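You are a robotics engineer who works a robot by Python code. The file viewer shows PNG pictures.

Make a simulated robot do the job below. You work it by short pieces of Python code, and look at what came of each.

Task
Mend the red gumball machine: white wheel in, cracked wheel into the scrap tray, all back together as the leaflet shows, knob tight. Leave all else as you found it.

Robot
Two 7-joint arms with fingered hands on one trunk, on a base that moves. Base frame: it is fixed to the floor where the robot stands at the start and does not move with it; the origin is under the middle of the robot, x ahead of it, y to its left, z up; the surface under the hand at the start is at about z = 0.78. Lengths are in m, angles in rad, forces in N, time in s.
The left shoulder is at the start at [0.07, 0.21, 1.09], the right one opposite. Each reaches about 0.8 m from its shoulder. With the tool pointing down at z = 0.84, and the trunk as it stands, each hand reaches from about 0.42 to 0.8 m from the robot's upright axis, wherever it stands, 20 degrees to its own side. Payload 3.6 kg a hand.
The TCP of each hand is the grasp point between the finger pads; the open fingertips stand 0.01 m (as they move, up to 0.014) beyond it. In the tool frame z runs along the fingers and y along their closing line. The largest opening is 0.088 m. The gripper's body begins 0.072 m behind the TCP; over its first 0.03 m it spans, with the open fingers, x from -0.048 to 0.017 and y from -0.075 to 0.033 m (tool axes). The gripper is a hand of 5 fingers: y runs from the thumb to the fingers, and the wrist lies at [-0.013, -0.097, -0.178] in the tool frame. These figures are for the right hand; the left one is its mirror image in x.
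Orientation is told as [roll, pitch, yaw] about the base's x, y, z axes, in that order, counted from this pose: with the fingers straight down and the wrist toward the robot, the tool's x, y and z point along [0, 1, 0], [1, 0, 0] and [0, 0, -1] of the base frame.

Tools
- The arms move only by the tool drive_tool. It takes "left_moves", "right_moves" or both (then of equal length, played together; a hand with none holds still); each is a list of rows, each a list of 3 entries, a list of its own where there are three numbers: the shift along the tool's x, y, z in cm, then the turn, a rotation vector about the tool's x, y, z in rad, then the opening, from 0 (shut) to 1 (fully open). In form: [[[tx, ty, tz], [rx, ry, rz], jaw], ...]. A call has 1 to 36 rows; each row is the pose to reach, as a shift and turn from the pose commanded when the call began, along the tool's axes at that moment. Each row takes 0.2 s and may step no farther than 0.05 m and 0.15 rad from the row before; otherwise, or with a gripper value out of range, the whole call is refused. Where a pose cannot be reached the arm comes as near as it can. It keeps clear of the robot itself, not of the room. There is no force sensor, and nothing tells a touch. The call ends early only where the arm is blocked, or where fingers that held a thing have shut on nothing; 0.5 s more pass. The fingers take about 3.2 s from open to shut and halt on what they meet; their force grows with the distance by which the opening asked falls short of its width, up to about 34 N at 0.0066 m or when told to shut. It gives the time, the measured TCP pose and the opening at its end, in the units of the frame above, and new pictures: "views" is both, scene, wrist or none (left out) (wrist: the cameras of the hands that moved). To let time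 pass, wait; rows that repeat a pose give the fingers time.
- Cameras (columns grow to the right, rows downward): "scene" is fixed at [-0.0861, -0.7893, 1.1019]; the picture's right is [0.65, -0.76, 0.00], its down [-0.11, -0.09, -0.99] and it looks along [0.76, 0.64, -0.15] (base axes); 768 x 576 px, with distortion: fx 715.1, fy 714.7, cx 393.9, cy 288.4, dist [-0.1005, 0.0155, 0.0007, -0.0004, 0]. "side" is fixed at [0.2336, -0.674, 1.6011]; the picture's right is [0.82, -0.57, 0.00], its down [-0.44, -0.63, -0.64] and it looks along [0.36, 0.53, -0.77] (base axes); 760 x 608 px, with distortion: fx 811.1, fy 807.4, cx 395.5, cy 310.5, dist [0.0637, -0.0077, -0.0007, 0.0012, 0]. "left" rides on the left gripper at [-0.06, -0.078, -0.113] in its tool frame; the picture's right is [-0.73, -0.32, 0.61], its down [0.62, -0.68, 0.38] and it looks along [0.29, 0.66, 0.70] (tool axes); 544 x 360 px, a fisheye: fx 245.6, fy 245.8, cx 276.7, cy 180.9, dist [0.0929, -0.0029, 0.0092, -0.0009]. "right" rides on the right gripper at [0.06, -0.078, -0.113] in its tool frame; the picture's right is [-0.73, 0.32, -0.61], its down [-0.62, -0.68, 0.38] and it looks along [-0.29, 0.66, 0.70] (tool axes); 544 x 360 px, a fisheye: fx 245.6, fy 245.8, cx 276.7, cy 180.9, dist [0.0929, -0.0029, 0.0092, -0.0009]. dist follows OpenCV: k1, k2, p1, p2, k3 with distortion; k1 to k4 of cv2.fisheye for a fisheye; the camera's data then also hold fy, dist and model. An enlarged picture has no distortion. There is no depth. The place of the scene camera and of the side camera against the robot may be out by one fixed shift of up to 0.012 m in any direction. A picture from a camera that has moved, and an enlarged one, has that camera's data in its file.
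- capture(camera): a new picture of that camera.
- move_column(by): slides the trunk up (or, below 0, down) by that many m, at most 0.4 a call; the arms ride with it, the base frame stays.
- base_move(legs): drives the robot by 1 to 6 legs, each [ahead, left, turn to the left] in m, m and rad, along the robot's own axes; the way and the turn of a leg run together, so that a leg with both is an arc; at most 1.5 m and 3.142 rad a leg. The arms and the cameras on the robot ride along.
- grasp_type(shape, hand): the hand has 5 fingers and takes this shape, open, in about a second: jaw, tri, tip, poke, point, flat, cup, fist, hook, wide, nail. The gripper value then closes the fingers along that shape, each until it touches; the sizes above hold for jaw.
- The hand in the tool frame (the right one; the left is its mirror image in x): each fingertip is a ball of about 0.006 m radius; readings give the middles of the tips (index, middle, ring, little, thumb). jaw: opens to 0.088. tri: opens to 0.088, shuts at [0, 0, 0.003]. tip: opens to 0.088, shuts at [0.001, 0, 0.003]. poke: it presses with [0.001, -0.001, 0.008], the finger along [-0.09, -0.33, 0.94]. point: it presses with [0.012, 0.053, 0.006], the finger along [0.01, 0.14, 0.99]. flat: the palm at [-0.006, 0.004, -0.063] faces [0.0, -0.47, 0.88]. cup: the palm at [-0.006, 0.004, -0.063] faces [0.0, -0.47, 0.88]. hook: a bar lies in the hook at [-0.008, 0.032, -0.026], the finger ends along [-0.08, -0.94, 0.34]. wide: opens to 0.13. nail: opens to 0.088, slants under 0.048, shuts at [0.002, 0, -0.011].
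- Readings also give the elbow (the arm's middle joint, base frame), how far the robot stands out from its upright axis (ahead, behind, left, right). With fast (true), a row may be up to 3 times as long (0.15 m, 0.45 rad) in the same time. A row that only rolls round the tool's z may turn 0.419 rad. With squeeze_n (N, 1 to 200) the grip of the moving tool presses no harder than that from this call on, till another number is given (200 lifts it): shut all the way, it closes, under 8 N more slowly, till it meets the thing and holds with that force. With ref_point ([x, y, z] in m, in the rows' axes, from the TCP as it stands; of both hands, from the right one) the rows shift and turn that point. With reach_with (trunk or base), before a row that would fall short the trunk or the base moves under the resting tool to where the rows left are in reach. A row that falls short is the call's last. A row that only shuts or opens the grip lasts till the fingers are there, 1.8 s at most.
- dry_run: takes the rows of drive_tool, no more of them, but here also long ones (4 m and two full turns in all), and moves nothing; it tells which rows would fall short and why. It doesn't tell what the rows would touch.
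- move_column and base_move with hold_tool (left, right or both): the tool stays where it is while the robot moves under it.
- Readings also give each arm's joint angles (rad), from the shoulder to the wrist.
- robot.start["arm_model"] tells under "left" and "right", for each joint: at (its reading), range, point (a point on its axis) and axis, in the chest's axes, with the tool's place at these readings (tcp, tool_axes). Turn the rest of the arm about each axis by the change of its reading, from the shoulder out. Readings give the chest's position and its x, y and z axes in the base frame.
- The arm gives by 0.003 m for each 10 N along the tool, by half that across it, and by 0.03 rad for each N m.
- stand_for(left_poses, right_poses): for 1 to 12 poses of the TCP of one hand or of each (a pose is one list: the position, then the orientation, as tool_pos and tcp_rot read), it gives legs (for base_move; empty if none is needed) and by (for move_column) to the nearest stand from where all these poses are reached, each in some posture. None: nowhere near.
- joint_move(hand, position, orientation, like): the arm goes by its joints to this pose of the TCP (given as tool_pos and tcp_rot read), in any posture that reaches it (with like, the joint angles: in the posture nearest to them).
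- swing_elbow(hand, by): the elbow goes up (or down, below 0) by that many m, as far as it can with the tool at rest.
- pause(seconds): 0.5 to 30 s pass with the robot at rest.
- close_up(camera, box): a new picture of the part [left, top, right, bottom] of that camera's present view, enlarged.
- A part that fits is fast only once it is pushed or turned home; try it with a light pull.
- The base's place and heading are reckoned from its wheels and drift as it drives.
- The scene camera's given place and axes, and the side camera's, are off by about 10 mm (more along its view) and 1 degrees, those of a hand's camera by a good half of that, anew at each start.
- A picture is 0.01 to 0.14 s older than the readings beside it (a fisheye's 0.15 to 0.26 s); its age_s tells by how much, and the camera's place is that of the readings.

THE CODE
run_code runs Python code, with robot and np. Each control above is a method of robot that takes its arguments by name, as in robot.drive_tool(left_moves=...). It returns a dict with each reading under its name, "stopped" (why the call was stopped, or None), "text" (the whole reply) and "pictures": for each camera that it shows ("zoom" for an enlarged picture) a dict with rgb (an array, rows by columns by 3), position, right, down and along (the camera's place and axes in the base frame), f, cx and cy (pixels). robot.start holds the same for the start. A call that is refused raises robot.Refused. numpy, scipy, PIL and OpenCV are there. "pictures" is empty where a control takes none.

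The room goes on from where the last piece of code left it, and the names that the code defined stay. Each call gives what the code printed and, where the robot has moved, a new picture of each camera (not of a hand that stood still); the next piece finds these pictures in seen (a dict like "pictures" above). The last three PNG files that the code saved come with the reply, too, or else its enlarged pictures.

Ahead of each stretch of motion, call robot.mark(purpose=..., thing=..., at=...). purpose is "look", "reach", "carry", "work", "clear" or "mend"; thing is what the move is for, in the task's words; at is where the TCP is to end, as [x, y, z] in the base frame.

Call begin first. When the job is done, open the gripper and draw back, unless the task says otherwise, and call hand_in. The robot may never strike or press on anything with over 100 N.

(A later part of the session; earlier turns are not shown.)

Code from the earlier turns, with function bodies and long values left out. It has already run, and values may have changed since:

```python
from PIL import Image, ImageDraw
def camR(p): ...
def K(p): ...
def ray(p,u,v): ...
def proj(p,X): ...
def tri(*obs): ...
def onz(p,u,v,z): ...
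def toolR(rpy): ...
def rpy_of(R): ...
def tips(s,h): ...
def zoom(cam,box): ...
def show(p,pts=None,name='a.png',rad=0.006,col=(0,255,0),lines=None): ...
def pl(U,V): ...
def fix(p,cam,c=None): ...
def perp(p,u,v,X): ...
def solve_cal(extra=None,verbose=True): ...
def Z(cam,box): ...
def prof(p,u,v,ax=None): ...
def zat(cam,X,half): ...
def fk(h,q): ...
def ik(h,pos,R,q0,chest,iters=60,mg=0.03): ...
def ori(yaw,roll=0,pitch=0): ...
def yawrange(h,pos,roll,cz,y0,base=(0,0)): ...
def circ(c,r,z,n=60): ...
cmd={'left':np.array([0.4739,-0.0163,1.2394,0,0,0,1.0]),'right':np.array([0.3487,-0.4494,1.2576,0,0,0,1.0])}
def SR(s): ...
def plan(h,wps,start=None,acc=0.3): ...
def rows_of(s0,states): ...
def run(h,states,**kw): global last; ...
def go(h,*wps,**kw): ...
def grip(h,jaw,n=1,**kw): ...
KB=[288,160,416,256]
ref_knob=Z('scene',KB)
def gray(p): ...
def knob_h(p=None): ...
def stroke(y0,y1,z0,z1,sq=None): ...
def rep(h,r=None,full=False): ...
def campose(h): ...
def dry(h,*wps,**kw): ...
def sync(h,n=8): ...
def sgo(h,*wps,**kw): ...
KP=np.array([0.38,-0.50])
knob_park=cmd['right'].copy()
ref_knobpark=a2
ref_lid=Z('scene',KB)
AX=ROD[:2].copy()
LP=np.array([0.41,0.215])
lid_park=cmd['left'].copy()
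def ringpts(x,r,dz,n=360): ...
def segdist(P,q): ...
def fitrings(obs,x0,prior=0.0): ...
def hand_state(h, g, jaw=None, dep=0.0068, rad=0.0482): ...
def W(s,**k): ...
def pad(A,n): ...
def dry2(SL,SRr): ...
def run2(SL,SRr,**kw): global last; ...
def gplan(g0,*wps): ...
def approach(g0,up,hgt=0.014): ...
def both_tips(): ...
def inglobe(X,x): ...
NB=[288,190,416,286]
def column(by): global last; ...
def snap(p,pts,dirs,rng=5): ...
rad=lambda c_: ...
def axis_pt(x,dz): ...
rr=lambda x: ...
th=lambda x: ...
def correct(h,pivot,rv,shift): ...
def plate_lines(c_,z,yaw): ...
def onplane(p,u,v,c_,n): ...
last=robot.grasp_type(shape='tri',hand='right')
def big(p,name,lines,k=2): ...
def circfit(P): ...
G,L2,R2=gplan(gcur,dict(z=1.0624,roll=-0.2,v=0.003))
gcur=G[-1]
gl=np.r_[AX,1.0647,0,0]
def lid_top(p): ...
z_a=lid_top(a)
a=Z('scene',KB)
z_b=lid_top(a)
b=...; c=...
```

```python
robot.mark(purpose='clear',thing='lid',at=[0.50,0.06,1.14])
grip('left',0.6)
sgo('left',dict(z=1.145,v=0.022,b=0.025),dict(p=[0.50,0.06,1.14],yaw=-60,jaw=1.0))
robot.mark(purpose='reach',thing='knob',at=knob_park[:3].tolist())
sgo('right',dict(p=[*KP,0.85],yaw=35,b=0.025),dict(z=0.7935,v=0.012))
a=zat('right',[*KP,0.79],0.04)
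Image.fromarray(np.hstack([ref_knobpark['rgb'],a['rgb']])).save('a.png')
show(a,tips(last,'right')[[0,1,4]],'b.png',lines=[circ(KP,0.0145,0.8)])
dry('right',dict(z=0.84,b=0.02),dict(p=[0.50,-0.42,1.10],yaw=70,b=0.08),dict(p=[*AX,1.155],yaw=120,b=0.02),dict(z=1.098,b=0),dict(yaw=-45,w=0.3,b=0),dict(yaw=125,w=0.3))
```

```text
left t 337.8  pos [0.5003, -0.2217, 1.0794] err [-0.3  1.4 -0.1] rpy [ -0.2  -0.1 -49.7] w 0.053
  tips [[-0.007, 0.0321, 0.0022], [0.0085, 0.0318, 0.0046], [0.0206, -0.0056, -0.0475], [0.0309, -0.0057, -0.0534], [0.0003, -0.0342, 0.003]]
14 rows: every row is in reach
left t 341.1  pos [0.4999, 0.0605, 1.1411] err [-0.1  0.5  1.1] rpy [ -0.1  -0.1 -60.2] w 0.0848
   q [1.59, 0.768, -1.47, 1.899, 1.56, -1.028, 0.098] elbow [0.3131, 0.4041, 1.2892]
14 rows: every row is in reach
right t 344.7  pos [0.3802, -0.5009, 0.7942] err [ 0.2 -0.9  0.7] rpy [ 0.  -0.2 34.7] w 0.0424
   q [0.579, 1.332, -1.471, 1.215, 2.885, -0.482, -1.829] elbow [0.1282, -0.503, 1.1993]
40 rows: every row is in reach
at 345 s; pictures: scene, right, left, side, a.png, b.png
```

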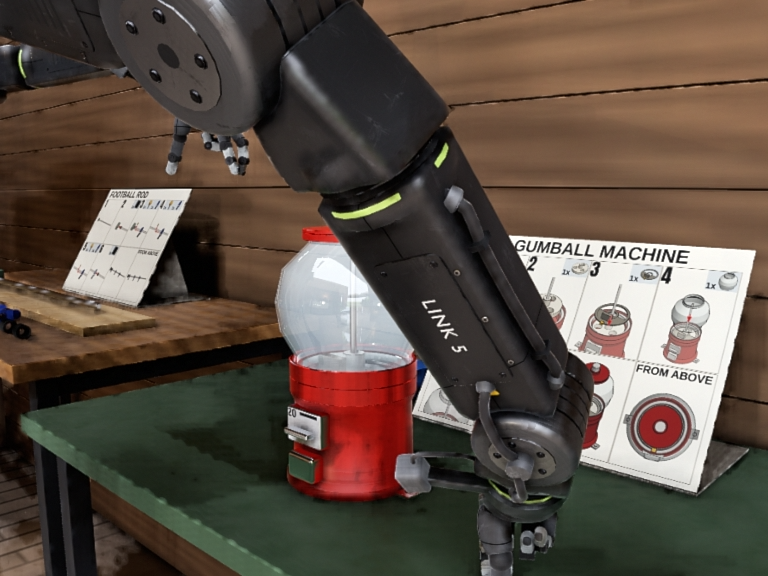

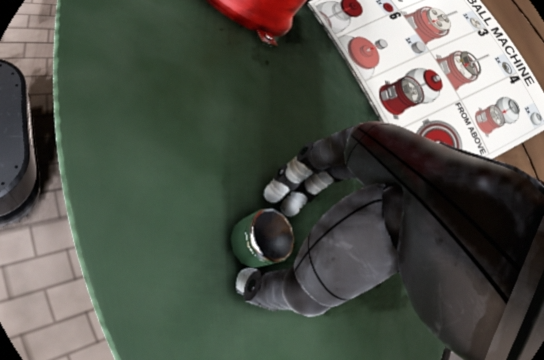

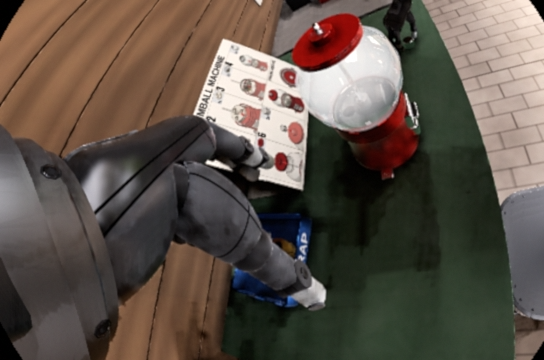

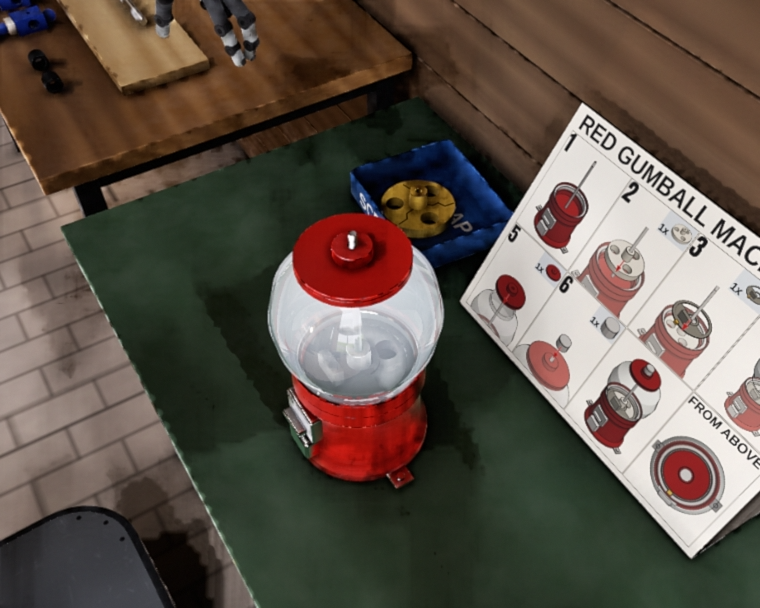

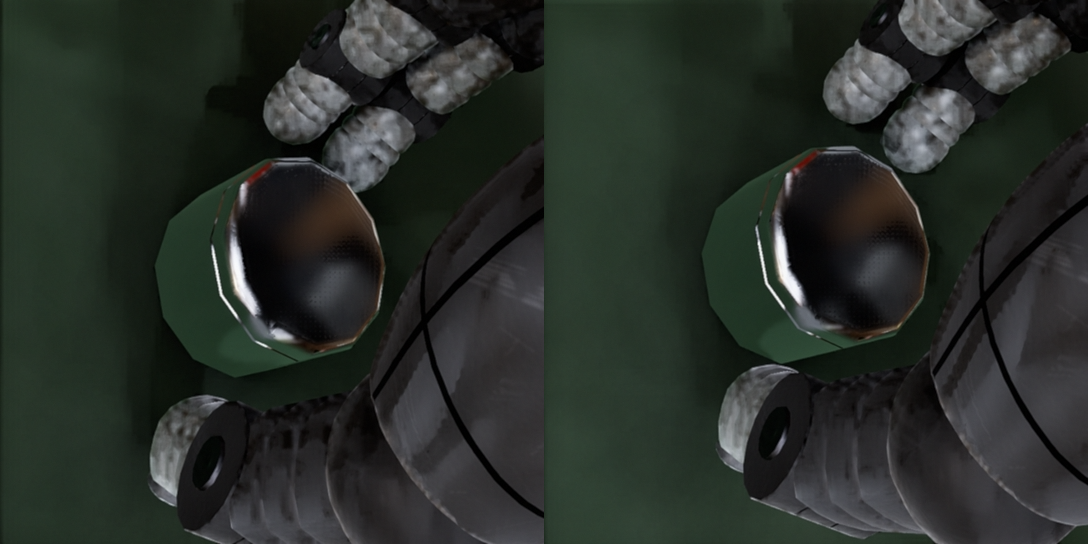

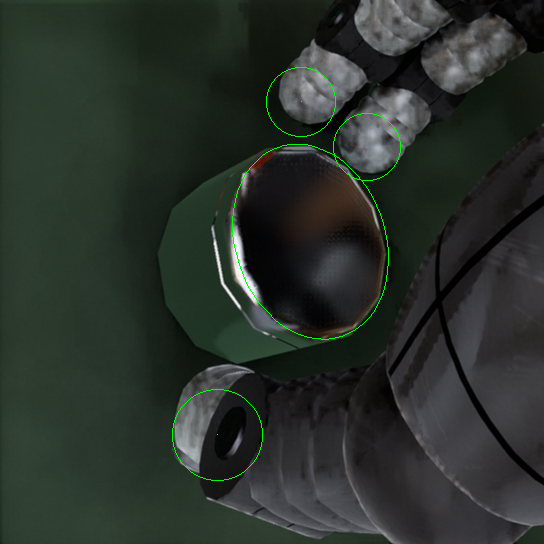

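```python
s=cmd['right'].copy();s[:3]+=[-0.0006,0.0003,-0.0008];s2=s.copy();s2[6]=0
run('right',np.array([s,s2]),squeeze_n=15);print(last['right_fingertips'])
assert 0.014<last['right_grip_width']<0.03
robot.mark(purpose='carry',thing='knob',at=[*AX,1.099])
sgo('right',dict(z=0.84,v=0.022,b=0.02),dict(p=[0.50,-0.42,1.10],yaw=70,b=0.08),dict(p=[*AX,1.15],yaw=120,b=0.018),dict(z=1.113,v=0.01))
a=Z('scene',KB);b=zat('left',[*AX,1.10],0.035);c=zat('right',[*AX,1.10],0.04)
kl=[circ(AX,0.0145,1.0995),circ(AX,0.003,1.0957),circ(AX,0.004,1.0803)]
for p,n in((a,'a'),(b,'b'),(c,'c')): show(p,None,n+'.png',lines=kl)
```

```text
right t 346.7  pos [0.3815, -0.4994, 0.793] err [2.1 0.3 0.3] rpy [ 0.  -0.1 34.7] w 0.0224
[[0.0074, 0.016, 0.003], [-0.0082, 0.0167, 0.0027], [-0.0212, -0.0061, -0.0506], [-0.0302, -0.0069, -0.0557], [0.0001, -0.0177, 0.0022]]
23 rows: every row is in reach
right t 351.9  pos [0.5026, -0.2224, 1.1141] err [1.5 0.3 1.1] rpy [  0.2   0.2 119.9] w 0.0212
   q [1.991, 0.768, -2.211, 1.395, 2.592, -1.384, -1.765] elbow [0.2939, -0.4074, 1.3605]
at 352 s; pictures: scene, right, side, a.png, b.png, c.png
```

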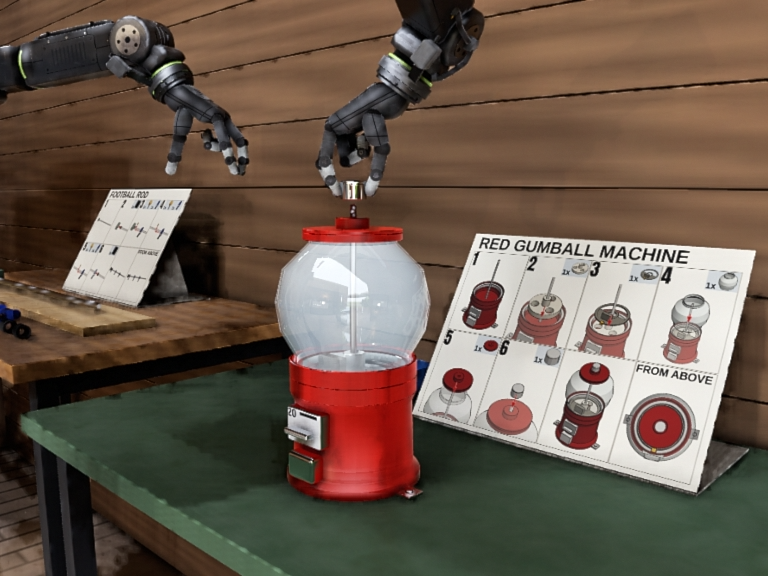

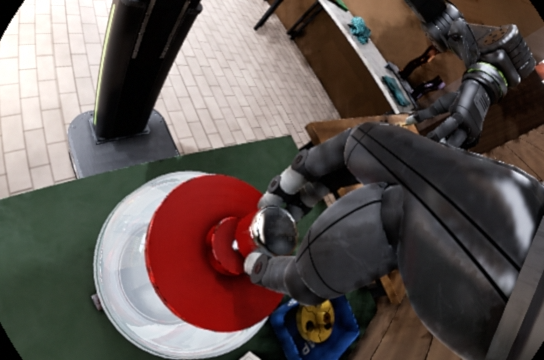

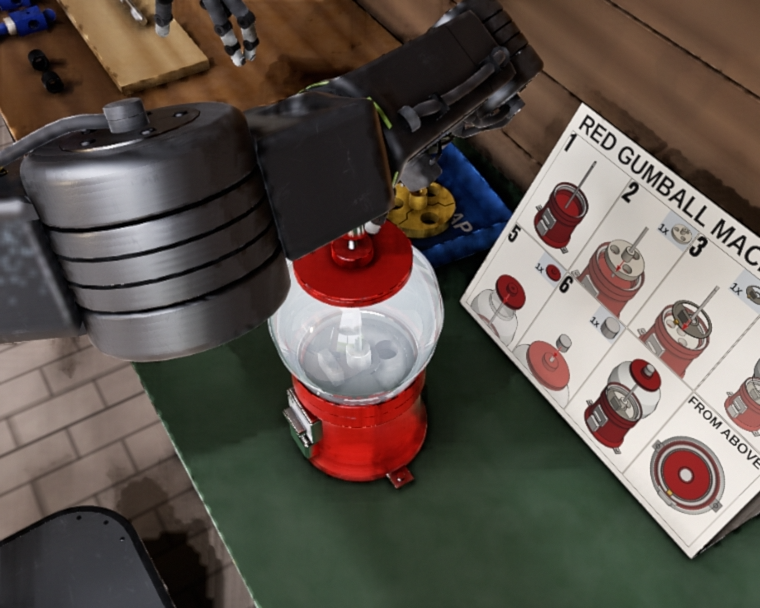

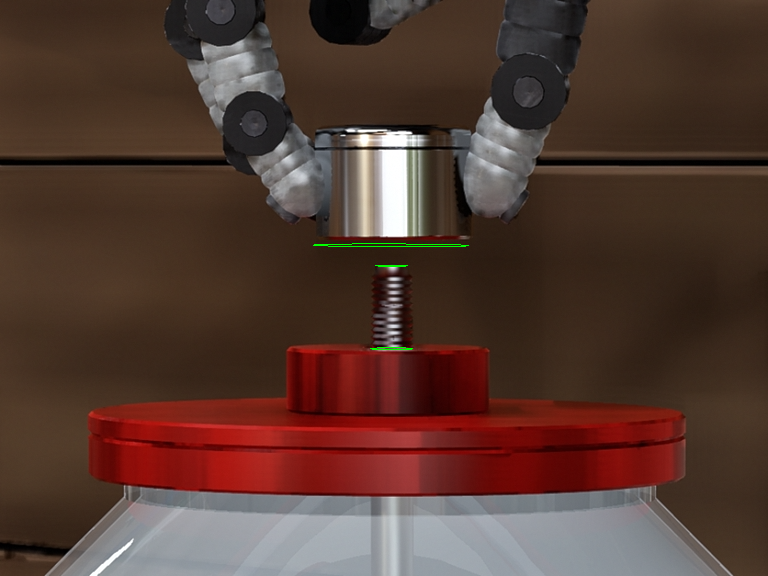

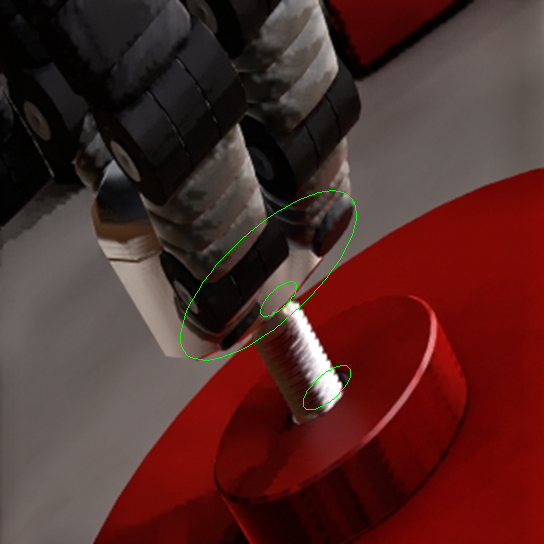

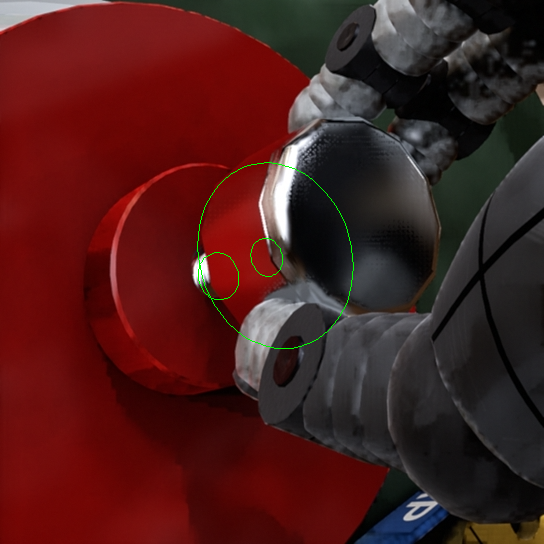

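```python
sgo('right',dict(d=[-0.0005,0,-0.004],v=0.003,b=0.001),dict(z=1.1025,v=0.003))
a=Z('scene',KB);h=knob_h(a);print(h);show(a,None,'a.png')
if abs(h[1]-10.2)<1.5:
    sgo('right',dict(z=1.096,v=0.003))
    b=Z('scene',KB);print(knob_h(b));show(b,None,'b.png')
```

```text
7 rows: every row is in reach
right t 353.3  pos [0.5022, -0.2228, 1.1035] err [ 1.6 -0.1  1. ] rpy [  0.2   0.2 119.9] w 0.0212
   q [1.97, 0.77, -2.21, 1.398, 2.581, -1.368, -1.77] elbow [0.2993, -0.4095, 1.3552]
(array([259.1, 202.2]), np.float64(10.64))
6 rows: every row is in reach
right t 354.8  pos [0.5011, -0.2211, 1.0985] err [0.5 1.6 2.5] rpy [  0.1   0.2 119.9] w 0.0208
   q [1.958, 0.773, -2.206, 1.403, 2.574, -1.356, -1.773] elbow [0.2948, -0.4067, 1.3537]
(array([259.1, 231.7]), np.float64(5.12))
at 355 s; pictures: scene, right, side, a.png, b.png
```

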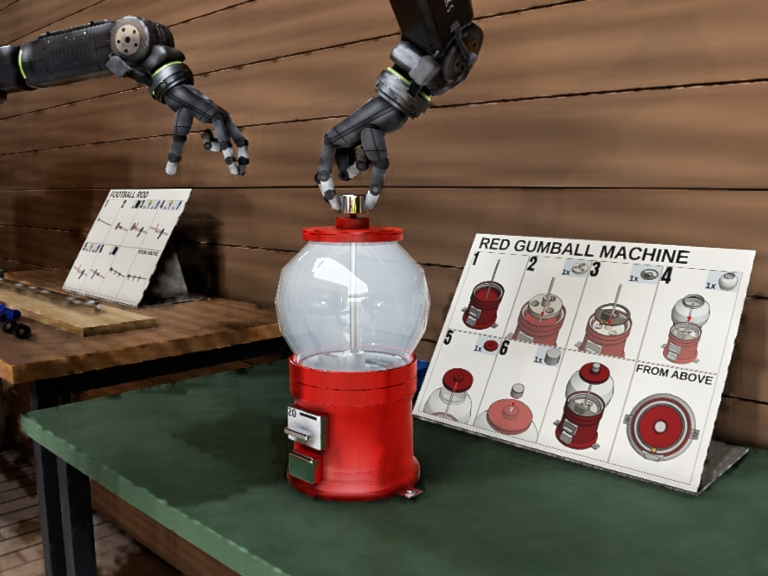

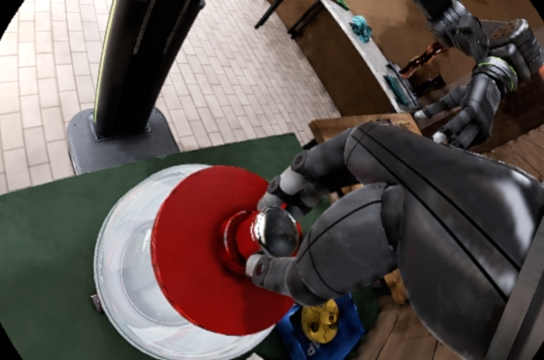

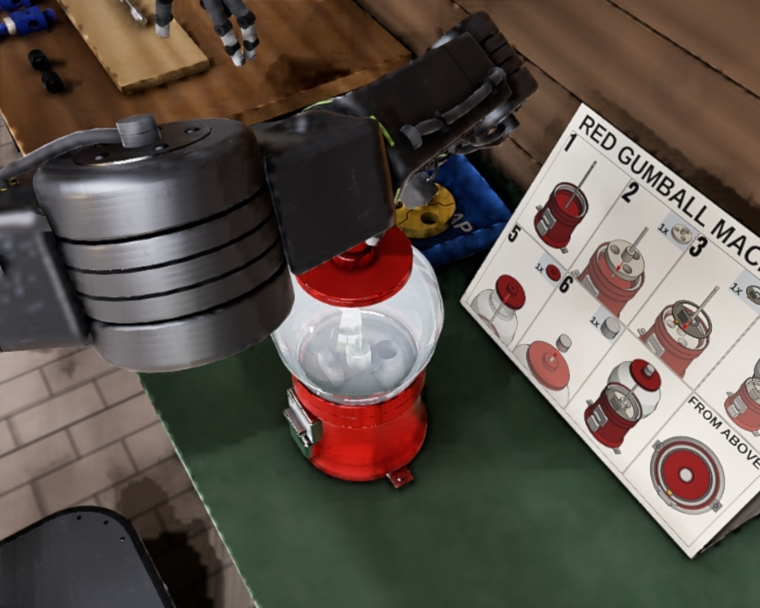

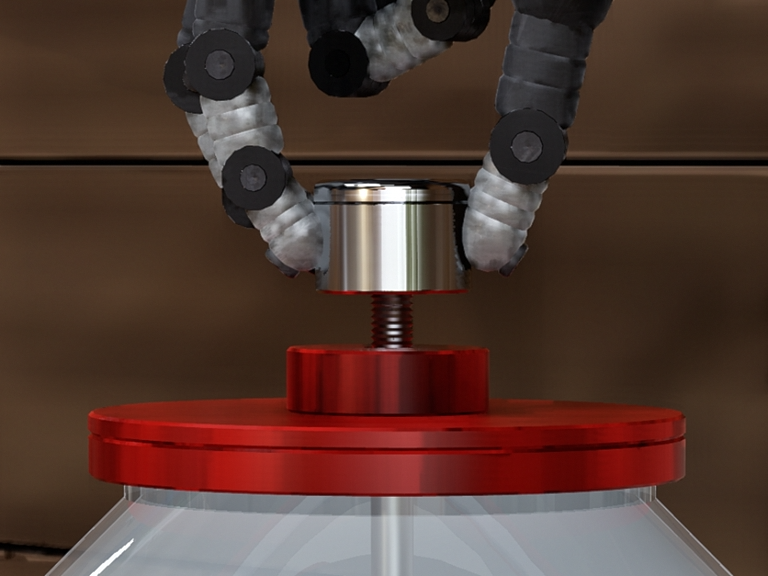

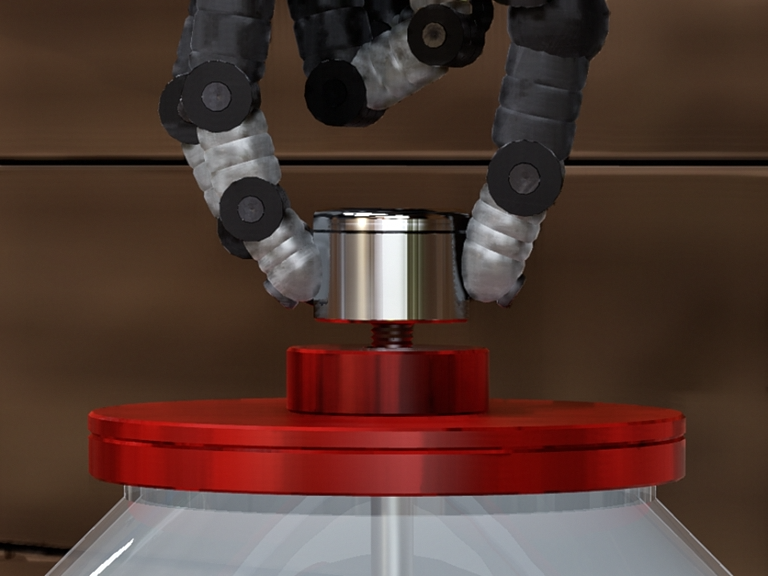

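```python
robot.mark(purpose='work',thing='knob',at=[*AX,1.093])
sgo('right',dict(yaw=-45,xy=AX,z=1.0952,w=0.27))
b=Z('scene',KB);h=knob_h(b);print(h);hk=h[1];show(b,None,'b.png')
```

```text
14 rows: every row is in reach
right t 358.3  pos [0.5013, -0.222, 1.0974] err [0.2 0.7 2.2] rpy [ -0.2   0.1 -45. ] w 0.0206
   q [2.149, 0.703, -2.283, 2.072, 1.223, -1.407, 2.129] elbow [0.2888, -0.3921, 1.3984]
(array([259.1, 234.9]), np.float64(4.53))
at 358 s; pictures: scene, right, side, b.png
```

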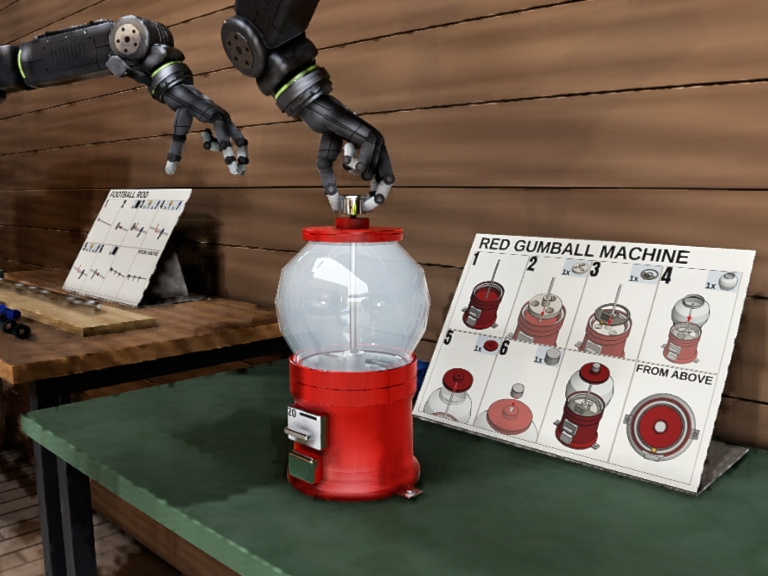

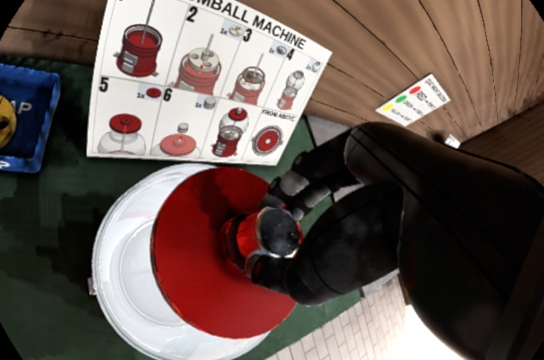

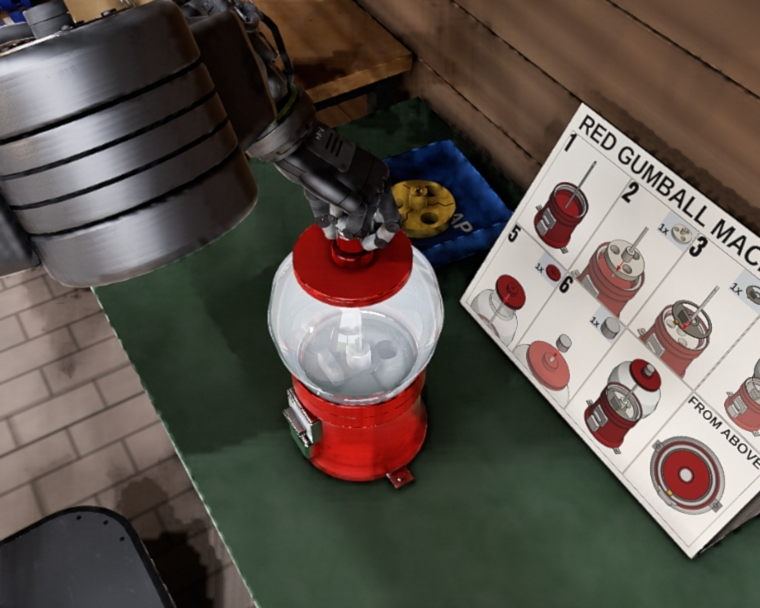

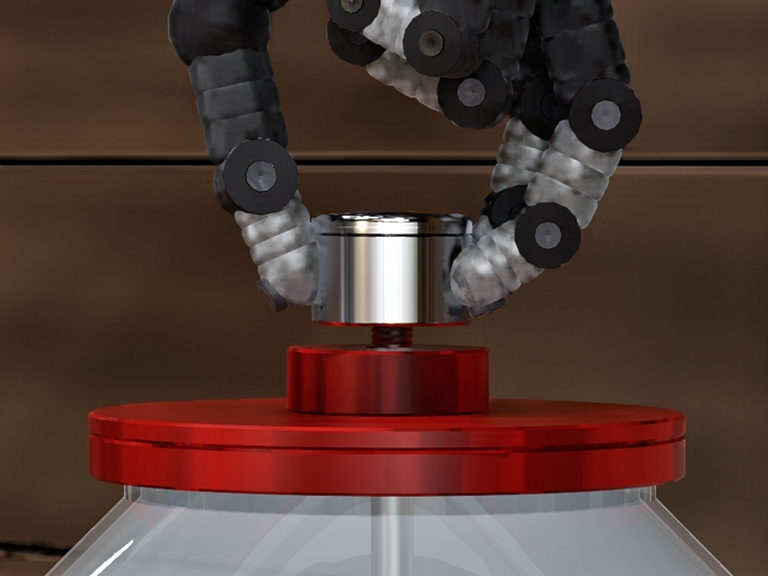

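```python
print(cmd)
print(last['text'])
p=Z('scene',KB)
print(knob_h(p))
```

```text
{'left': array([  0.5 ,   0.06,   1.14,   0.  ,   0.  , -60.  ,   1.  ]), 'right': array([  0.5011,  -0.2227,   1.0952,   0.    ,   0.    , -45.    ,   0.    ])}
time_s: 358.3
left_tool_pos: [0.4994, 0.0612, 1.1412]
left_tcp_rot: [-0.002, -0.002, -1.05]
left_grip_width: 0.0848
left_shape: tri
left_fingertips: [[-0.0087, 0.0486, 0.003], [0.0072, 0.0503, 0.0036], [0.021, -0.006, -0.0462], [0.0294, -0.0069, -0.0519], [0.0001, -0.0505, 0.0012]]
left_joint angles: [1.592, 0.768, -1.47, 1.895, 1.562, -1.03, 0.096]
left_elbow: [0.311, 0.4026, 1.2869]
right_tool_pos: [0.5013, -0.222, 1.0974]
right_tcp_rot: [-0.003, 0.001, -0.785]
right_grip_width: 0.0206
right_shape: tri
right_fingertips: [[0.0073, 0.0163, 0.0039], [-0.0082, 0.0167, 0.0027], [-0.0204, -0.0026, -0.0548], [-0.0302, -0.0057, -0.0591], [-0.0013, -0.0179, 0.0024]]
right_joint angles: [2.149, 0.703, -2.283, 2.072, 1.223, -1.407, 2.129]
right_elbow: [0.2888, -0.3921, 1.3984]
right joints allow a turn about the tool's z of: [0.698, -2.967]
trunk travel left (down, up): [-0.815, 0.125]
robot x, y, heading: [0.002, 0.0011, -0.003]
stands out: [0.555, 0.267, 0.467, 0.468]
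chest position: [0.002, -0.0009, 1.28]
chest axes: [[1.0, 0.0, -0.0018], [0.0, 1.0, 0.0006], [0.0018, -0.0006, 1.0]]
(array([259.1, 234.9]), np.float64(4.53))
at 358 s; pictures: 588_zoom.png
```

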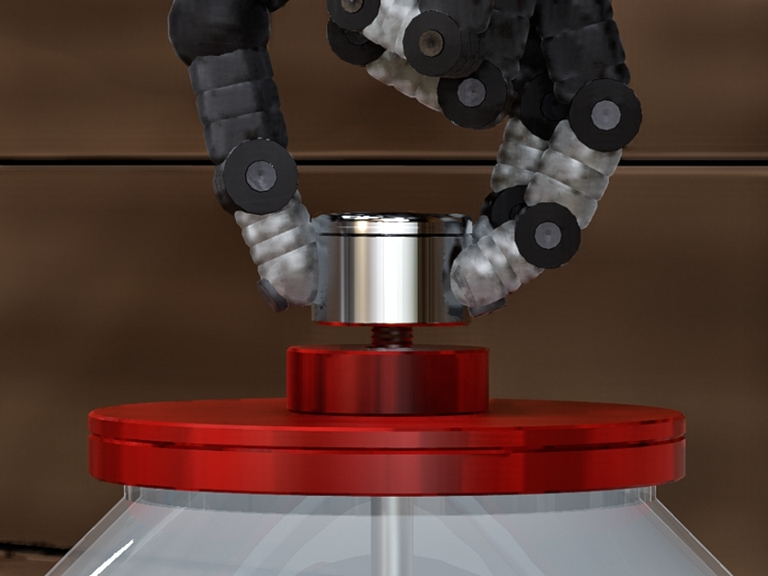

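```python
robot.mark(purpose='work',thing='knob',at=[AX[0],AX[1],1.0935])
hk=4.53
for i in range(3):
    z0=1.0930+hk/1000
    stroke(120,-45,z0,z0-0.0006)
    p=Z('scene',KB); new=knob_h(p)[1]
    print('hk',hk,'->',new)
    if not (0.3<hk-new<0.9): 
        hk=new; break
    hk=new
```

```text
right t 360.4  pos [0.501, -0.2219, 1.0943] err [-0.1  0.8 -0.9] rpy [ -0.1   0.1 -45. ] w 0.0419
  tips [[0.0071, 0.0268, 0.0032], [-0.0069, 0.0265, 0.0033], [-0.0208, -0.0048, -0.0467], [-0.0309, -0.0077, -0.0519], [-0.0007, -0.0283, 0.0016]]
right t 363.4  pos [0.5035, -0.223, 1.0982] err [ 2.4 -0.3  0.7] rpy [ -0.2  -0.1 120.1] w 0.0419
right t 365.3  pos [0.5021, -0.222, 1.0969] err [ 1.   0.7 -0.6] rpy [ -0.2   0.1 120. ] w 0.0233
  tips [[0.0083, 0.0173, 0.0035], [-0.0075, 0.0163, 0.0032], [-0.0208, -0.0057, -0.0503], [-0.0294, -0.007, -0.055], [-0.0001, -0.0185, 0.0021]]
right t 368.4  pos [0.5001, -0.2237, 1.0971] err [-1.  -1.   0.2] rpy [  0.1   0.  -45. ] w 0.0201
hk 4.53 -> 3.98
right t 370.2  pos [0.5027, -0.2237, 1.0971] err [ 1.6 -1.   0.2] rpy [ -0.1  -0.2 -44.9] w 0.0426
  tips [[0.0072, 0.0276, 0.0033], [-0.0073, 0.0265, 0.003], [-0.0214, -0.006, -0.0467], [-0.03, -0.0072, -0.0523], [0.0, -0.0282, 0.0022]]
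right t 373.1  pos [0.5015, -0.2229, 1.0969] err [ 0.4 -0.2 -0.1] rpy [  0.2  -0.2 119.9] w 0.0426
right t 375.0  pos [0.501, -0.2236, 1.097] err [-0.1 -0.9  0. ] rpy [  0.3  -0.1 119.7] w 0.0212
  tips [[0.0072, 0.016, 0.003], [-0.0081, 0.016, 0.0036], [-0.0193, -0.0053, -0.0509], [-0.0304, -0.0072, -0.056], [0.0002, -0.0187, 0.0019]]
right t 378.1  pos [0.5016, -0.2225, 1.0948] err [ 0.5  0.2 -1.6] rpy [  0.1   0.2 -44.7] w 0.0211
hk 3.98 -> 3.4
right t 379.8  pos [0.5014, -0.2228, 1.0943] err [ 0.3 -0.1 -2.1] rpy [  0.    0.2 -44.7] w 0.0421
  tips [[0.0079, 0.0271, 0.0023], [-0.007, 0.0269, 0.0027], [-0.021, -0.0065, -0.0483], [-0.0306, -0.0076, -0.0514], [0.0001, -0.0276, 0.0022]]
right t 382.8  pos [0.5002, -0.2215, 1.0945] err [-0.9  1.2 -1.9] rpy [ -0.1  -0.2 119.6] w 0.0424
right t 384.7  pos [0.5027, -0.2227, 1.0962] err [ 1.6  0.  -0.2] rpy [ -0.1  -0.2 120.1] w 0.0224
  tips [[0.0074, 0.0168, 0.0036], [-0.0073, 0.0163, 0.0036], [-0.0196, -0.0056, -0.0507], [-0.03, -0.0068, -0.056], [-0.0003, -0.0178, 0.0018]]
right t 387.9  pos [0.5002, -0.2237, 1.0947] err [-0.9 -1.  -1.1] rpy [  0.3   0.2 -45.3] w 0.0196
hk 3.4 -> 2.85
at 388 s; pictures: scene, side, 593_zoom.png, 598_zoom.png, 603_zoom.png
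```

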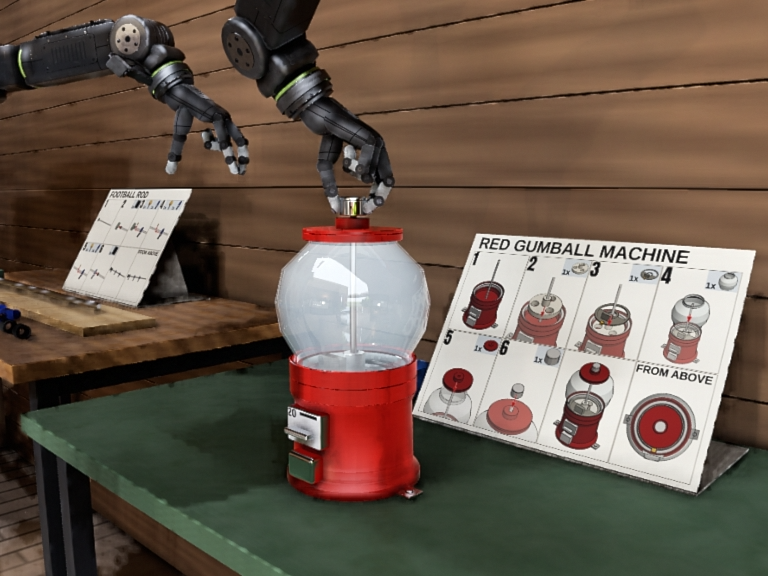

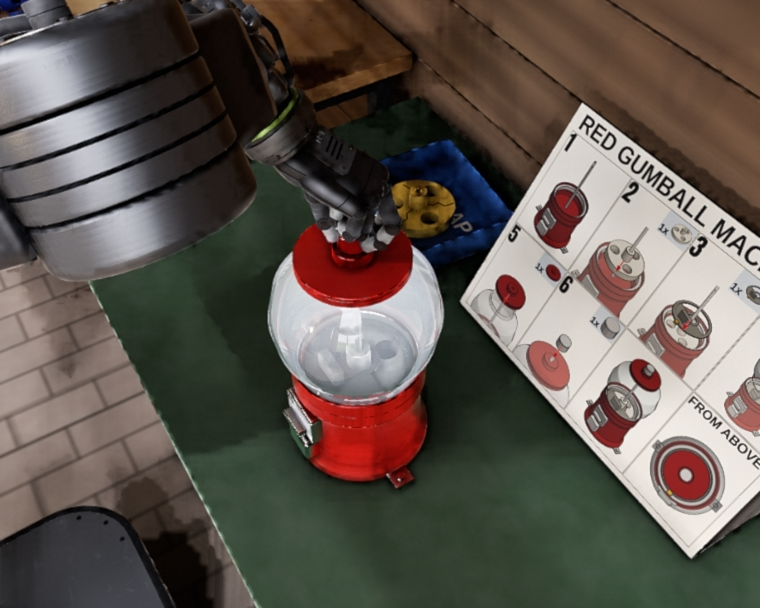

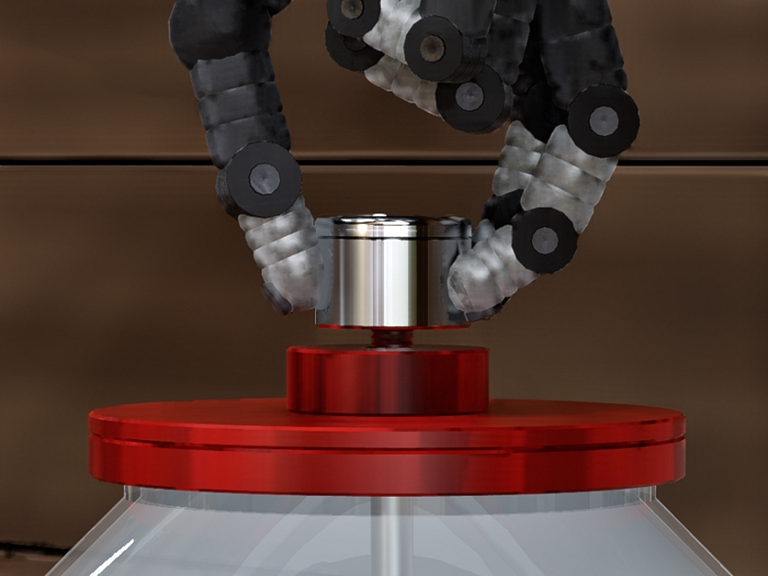

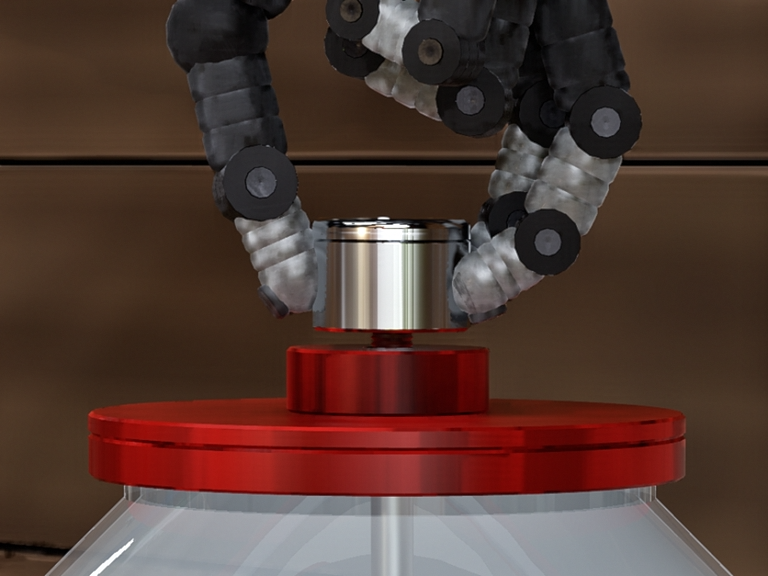

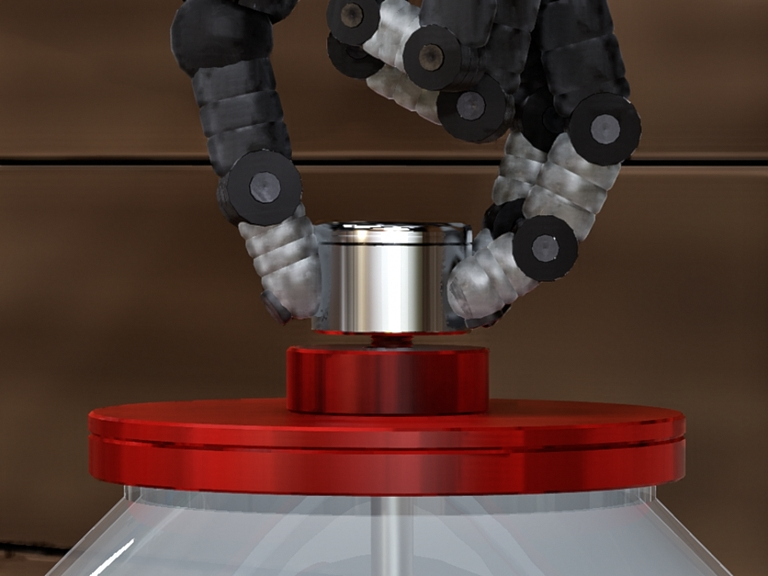

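```python
for i in range(4):
    z0=1.0938+hk/1000
    stroke(120,-45,z0,z0-0.0006)
    p=Z('scene',KB); new=knob_h(p)[1]
    print('hk',hk,'->',new)
    if not (0.3<hk-new<0.9): 
        hk=new; break
    hk=new
```

```text
right t 389.7  pos [0.5018, -0.2221, 1.095] err [ 0.7  0.6 -0.8] rpy [ -0.1   0.3 -45.2] w 0.0426
  tips [[0.0065, 0.0276, 0.0033], [-0.0065, 0.0266, 0.0036], [-0.0211, -0.0059, -0.047], [-0.0308, -0.007, -0.0536], [0.0005, -0.028, 0.0021]]
right t 392.6  pos [0.5024, -0.2227, 1.0957] err [ 1.3  0.  -1. ] rpy [  0.   -0.4 119.9] w 0.0421
right t 394.5  pos [0.5026, -0.2228, 1.0953] err [ 1.5 -0.1 -1.4] rpy [  0.1  -0.3 119.9] w 0.0211
  tips [[0.0088, 0.0152, 0.0033], [-0.0082, 0.0156, 0.0029], [-0.0208, -0.0056, -0.0504], [-0.0304, -0.0058, -0.0562], [-0.0015, -0.0181, 0.0018]]
right t 397.7  pos [0.5025, -0.2212, 1.0965] err [1.4 1.5 0.4] rpy [  0.1   0.2 -44.9] w 0.0202
hk 2.85 -> 2.28
right t 399.5  pos [0.5023, -0.221, 1.0969] err [1.2 1.7 0.8] rpy [  0.    0.1 -44.9] w 0.0417
  tips [[0.0066, 0.0273, 0.0035], [-0.0083, 0.026, 0.0038], [-0.021, -0.0058, -0.0468], [-0.031, -0.0066, -0.0533], [0.0001, -0.0284, 0.0029]]
right t 402.4  pos [0.5021, -0.2234, 1.0958] err [ 1.  -0.7 -0.3] rpy [ -0.1  -0.3 119.7] w 0.0418
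right t 404.3  pos [0.5022, -0.2223, 1.0954] err [ 1.1  0.4 -0.7] rpy [  0.   -0.4 120.1] w 0.0202
  tips [[0.0086, 0.017, 0.0044], [-0.008, 0.0161, 0.0032], [-0.0211, -0.006, -0.051], [-0.0298, -0.0061, -0.056], [0.0002, -0.0179, 0.0015]]
right t 407.5  pos [0.5006, -0.2241, 1.0949] err [-0.5 -1.4 -0.6] rpy [  0.1   0.  -45. ] w 0.0196
hk 2.28 -> 1.72
right t 409.3  pos [0.5014, -0.2216, 1.0946] err [ 0.3  1.1 -0.9] rpy [  0.1   0.  -45. ] w 0.0428
  tips [[0.0085, 0.0269, 0.0031], [-0.0062, 0.0272, 0.0031], [-0.0211, -0.0053, -0.0468], [-0.0301, -0.007, -0.0516], [0.0003, -0.0275, 0.0018]]
right t 412.2  pos [0.5017, -0.2224, 1.0956] err [0.6 0.3 0.1] rpy [ -0.1  -0.1 119.7] w 0.0428
right t 414.0  pos [0.5017, -0.2224, 1.0954] err [ 0.6  0.3 -0.1] rpy [  0.2  -0.1 120.3] w 0.0207
  tips [[0.0061, 0.0161, 0.0034], [-0.0076, 0.0159, 0.0037], [-0.0209, -0.0062, -0.0514], [-0.0301, -0.0064, -0.0563], [-0.0012, -0.0172, 0.0024]]
right t 417.2  pos [0.5002, -0.2234, 1.0939] err [-0.9 -0.7 -1. ] rpy [  0.3  -0.1 -44.9] w 0.0198
hk 1.72 -> 1.14
right t 418.9  pos [0.5004, -0.2235, 1.0941] err [-0.7 -0.8 -0.8] rpy [ -0.1  -0.2 -44.9] w 0.0419
  tips [[0.0071, 0.0283, 0.0032], [-0.0067, 0.0275, 0.0027], [-0.0207, -0.0068, -0.0469], [-0.031, -0.0073, -0.0516], [0.0001, -0.0287, 0.0032]]
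right t 421.9  pos [0.4999, -0.2237, 1.0944] err [-1.2 -1.  -0.5] rpy [ -0.1  -0.4 120.1] w 0.0419
right t 423.8  pos [0.4999, -0.2234, 1.0947] err [-1.2 -0.7 -0.2] rpy [ -0.1  -0.3 120. ] w 0.0224
  tips [[0.0076, 0.016, 0.0022], [-0.0083, 0.0173, 0.0035], [-0.021, -0.0066, -0.0513], [-0.0296, -0.0074, -0.0559], [0.0001, -0.0181, 0.0018]]
right t 426.9  pos [0.5025, -0.221, 1.0955] err [1.4 1.7 1.2] rpy [ -0.1   0.1 -45.1] w 0.0215
hk 1.14 -> 0.56
at 427 s; pictures: scene, side, 614_zoom.png, 619_zoom.png, 624_zoom.png
```

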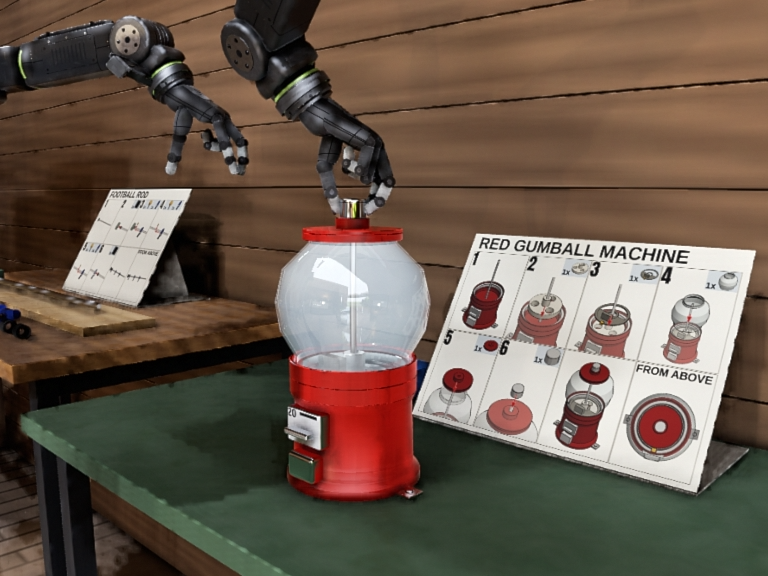

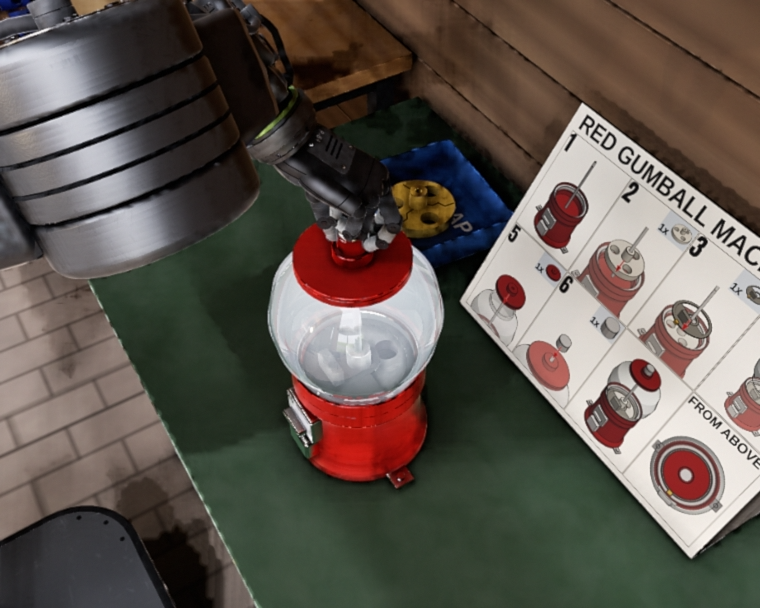

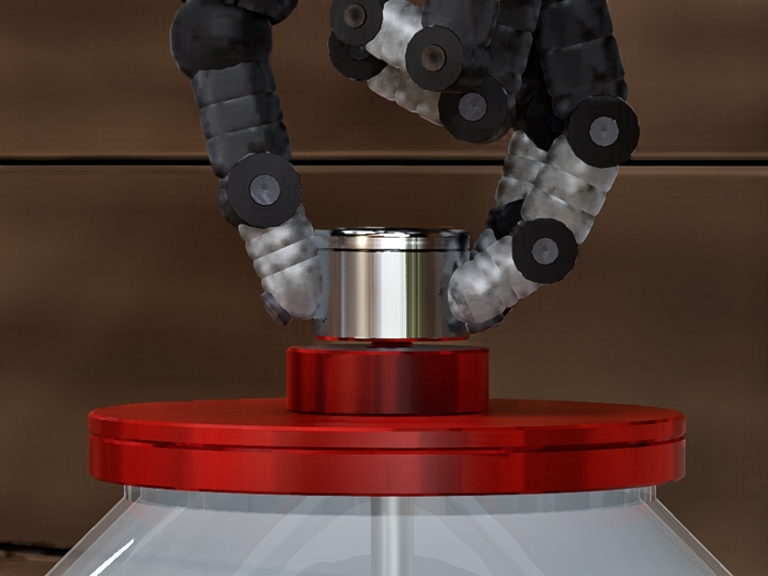

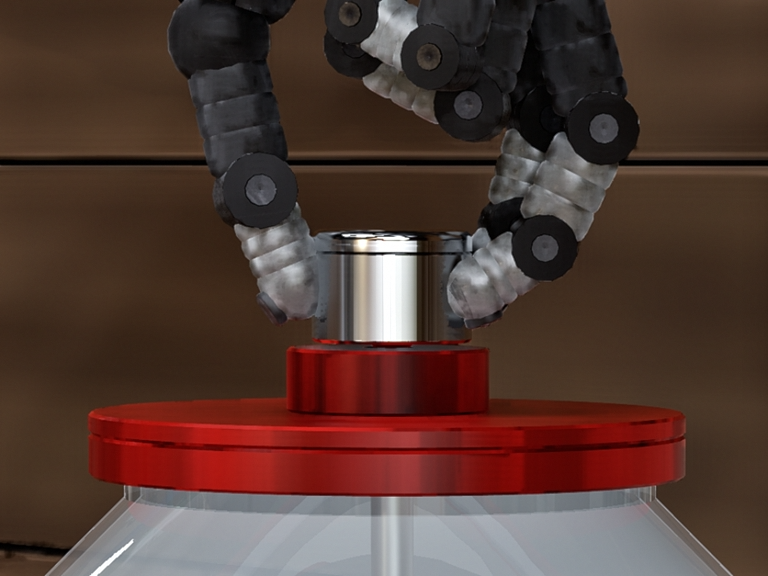

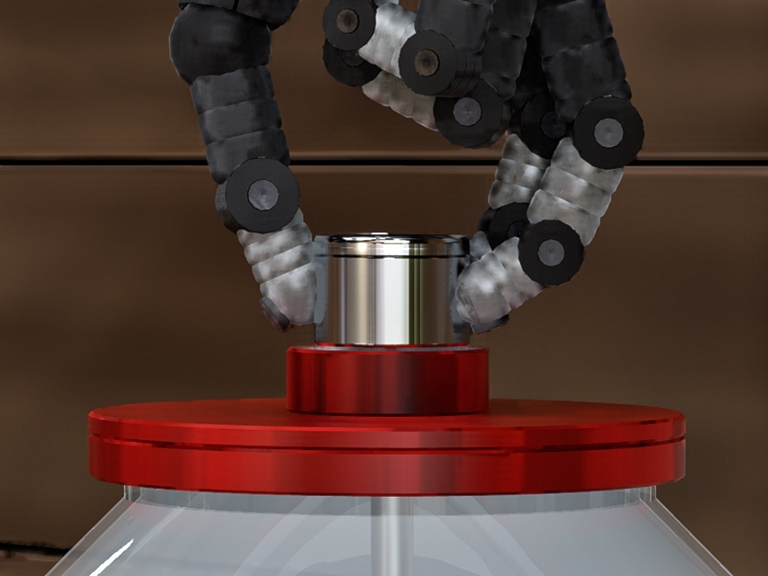

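```python
grip('right',0.48)
go('right',dict(yaw=122,z=1.0940,w=0.34))
grip('right',0.0,squeeze_n=200)
go('right',dict(yaw=20,z=1.0936,w=0.3),dict(yaw=-45,z=1.0934,w=0.15))
p=Z('scene',KB); print(knob_h(p)); hk=knob_h(p)[1]
print(last['text'])
from PIL import Image
a=np.hstack([ref_knob['rgb'][200:440,260:520],p['rgb'][200:440,260:520]])
Image.fromarray(a).resize((1040*1,480*1),Image.LANCZOS).save('cmp.png')
```

```text
right t 428.8  pos [0.501, -0.2211, 1.095] err [-0.1  1.6  0.7] rpy [ -0.2   0.1 -45.1] w 0.0426
  tips [[0.0081, 0.0272, 0.0026], [-0.0064, 0.0272, 0.0025], [-0.0206, -0.0066, -0.0468], [-0.0319, -0.0066, -0.0521], [-0.0001, -0.0282, 0.002]]
right t 431.7  pos [0.5018, -0.2233, 1.0941] err [ 0.7 -0.6  0.1] rpy [ -0.1  -0.3 122.1] w 0.0426
right t 433.6  pos [0.5032, -0.2224, 1.0932] err [ 2.1  0.3 -0.8] rpy [ -0.2  -0.3 122. ] w 0.0173
  tips [[0.0066, 0.0168, 0.0031], [-0.0067, 0.0153, 0.0024], [-0.0214, -0.0059, -0.0511], [-0.0304, -0.0065, -0.0561], [-0.0008, -0.0161, 0.002]]
right t 438.2  pos [0.4952, -0.2262, 1.0909] err [-5.9 -3.5 -2.5] rpy [ -0.2   0.3 -45. ] w 0.0139
(array([259.1, 259. ]), np.float64(0.02))
time_s: 438.2
left_tool_pos: [0.4982, 0.0595, 1.1417]
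left_tcp_rot: [0.0, -0.002, -1.05]
left_grip_width: 0.0848
left_shape: tri
left_fingertips: [[-0.0087, 0.0486, 0.003], [0.0072, 0.0503, 0.0036], [0.021, -0.006, -0.0462], [0.0294, -0.0069, -0.0519], [0.0001, -0.0505, 0.0012]]
left_joint angles: [1.593, 0.764, -1.468, 1.89, 1.566, -1.031, 0.093]
left_elbow: [0.3113, 0.3999, 1.2891]
right_tool_pos: [0.4952, -0.2262, 1.0909]
right_tcp_rot: [-0.004, 0.006, -0.785]
right_grip_width: 0.0139
right_shape: tri
right_fingertips: [[0.0085, 0.0162, 0.003], [-0.0106, 0.0098, 0.0022], [-0.0207, -0.0043, -0.0551], [-0.0304, -0.0044, -0.059], [-0.0013, -0.0151, 0.0023]]
right_joint angles: [2.155, 0.7, -2.309, 2.079, 1.223, -1.391, 2.138]
right_elbow: [0.2894, -0.392, 1.4002]
right joints allow a turn about the tool's z of: [0.873, -1.396]
trunk travel left (down, up): [-0.815, 0.125]
robot x, y, heading: [0.0019, 0.0011, -0.003]
stands out: [0.554, 0.267, 0.465, 0.469]
chest position: [-0.0007, -0.0025, 1.2798]
chest axes: [[1.0, -0.0004, 0.0003], [0.0004, 1.0, 0.0018], [-0.0003, -0.0018, 1.0]]
at 438 s; pictures: scene, right, side, cmp.png
```

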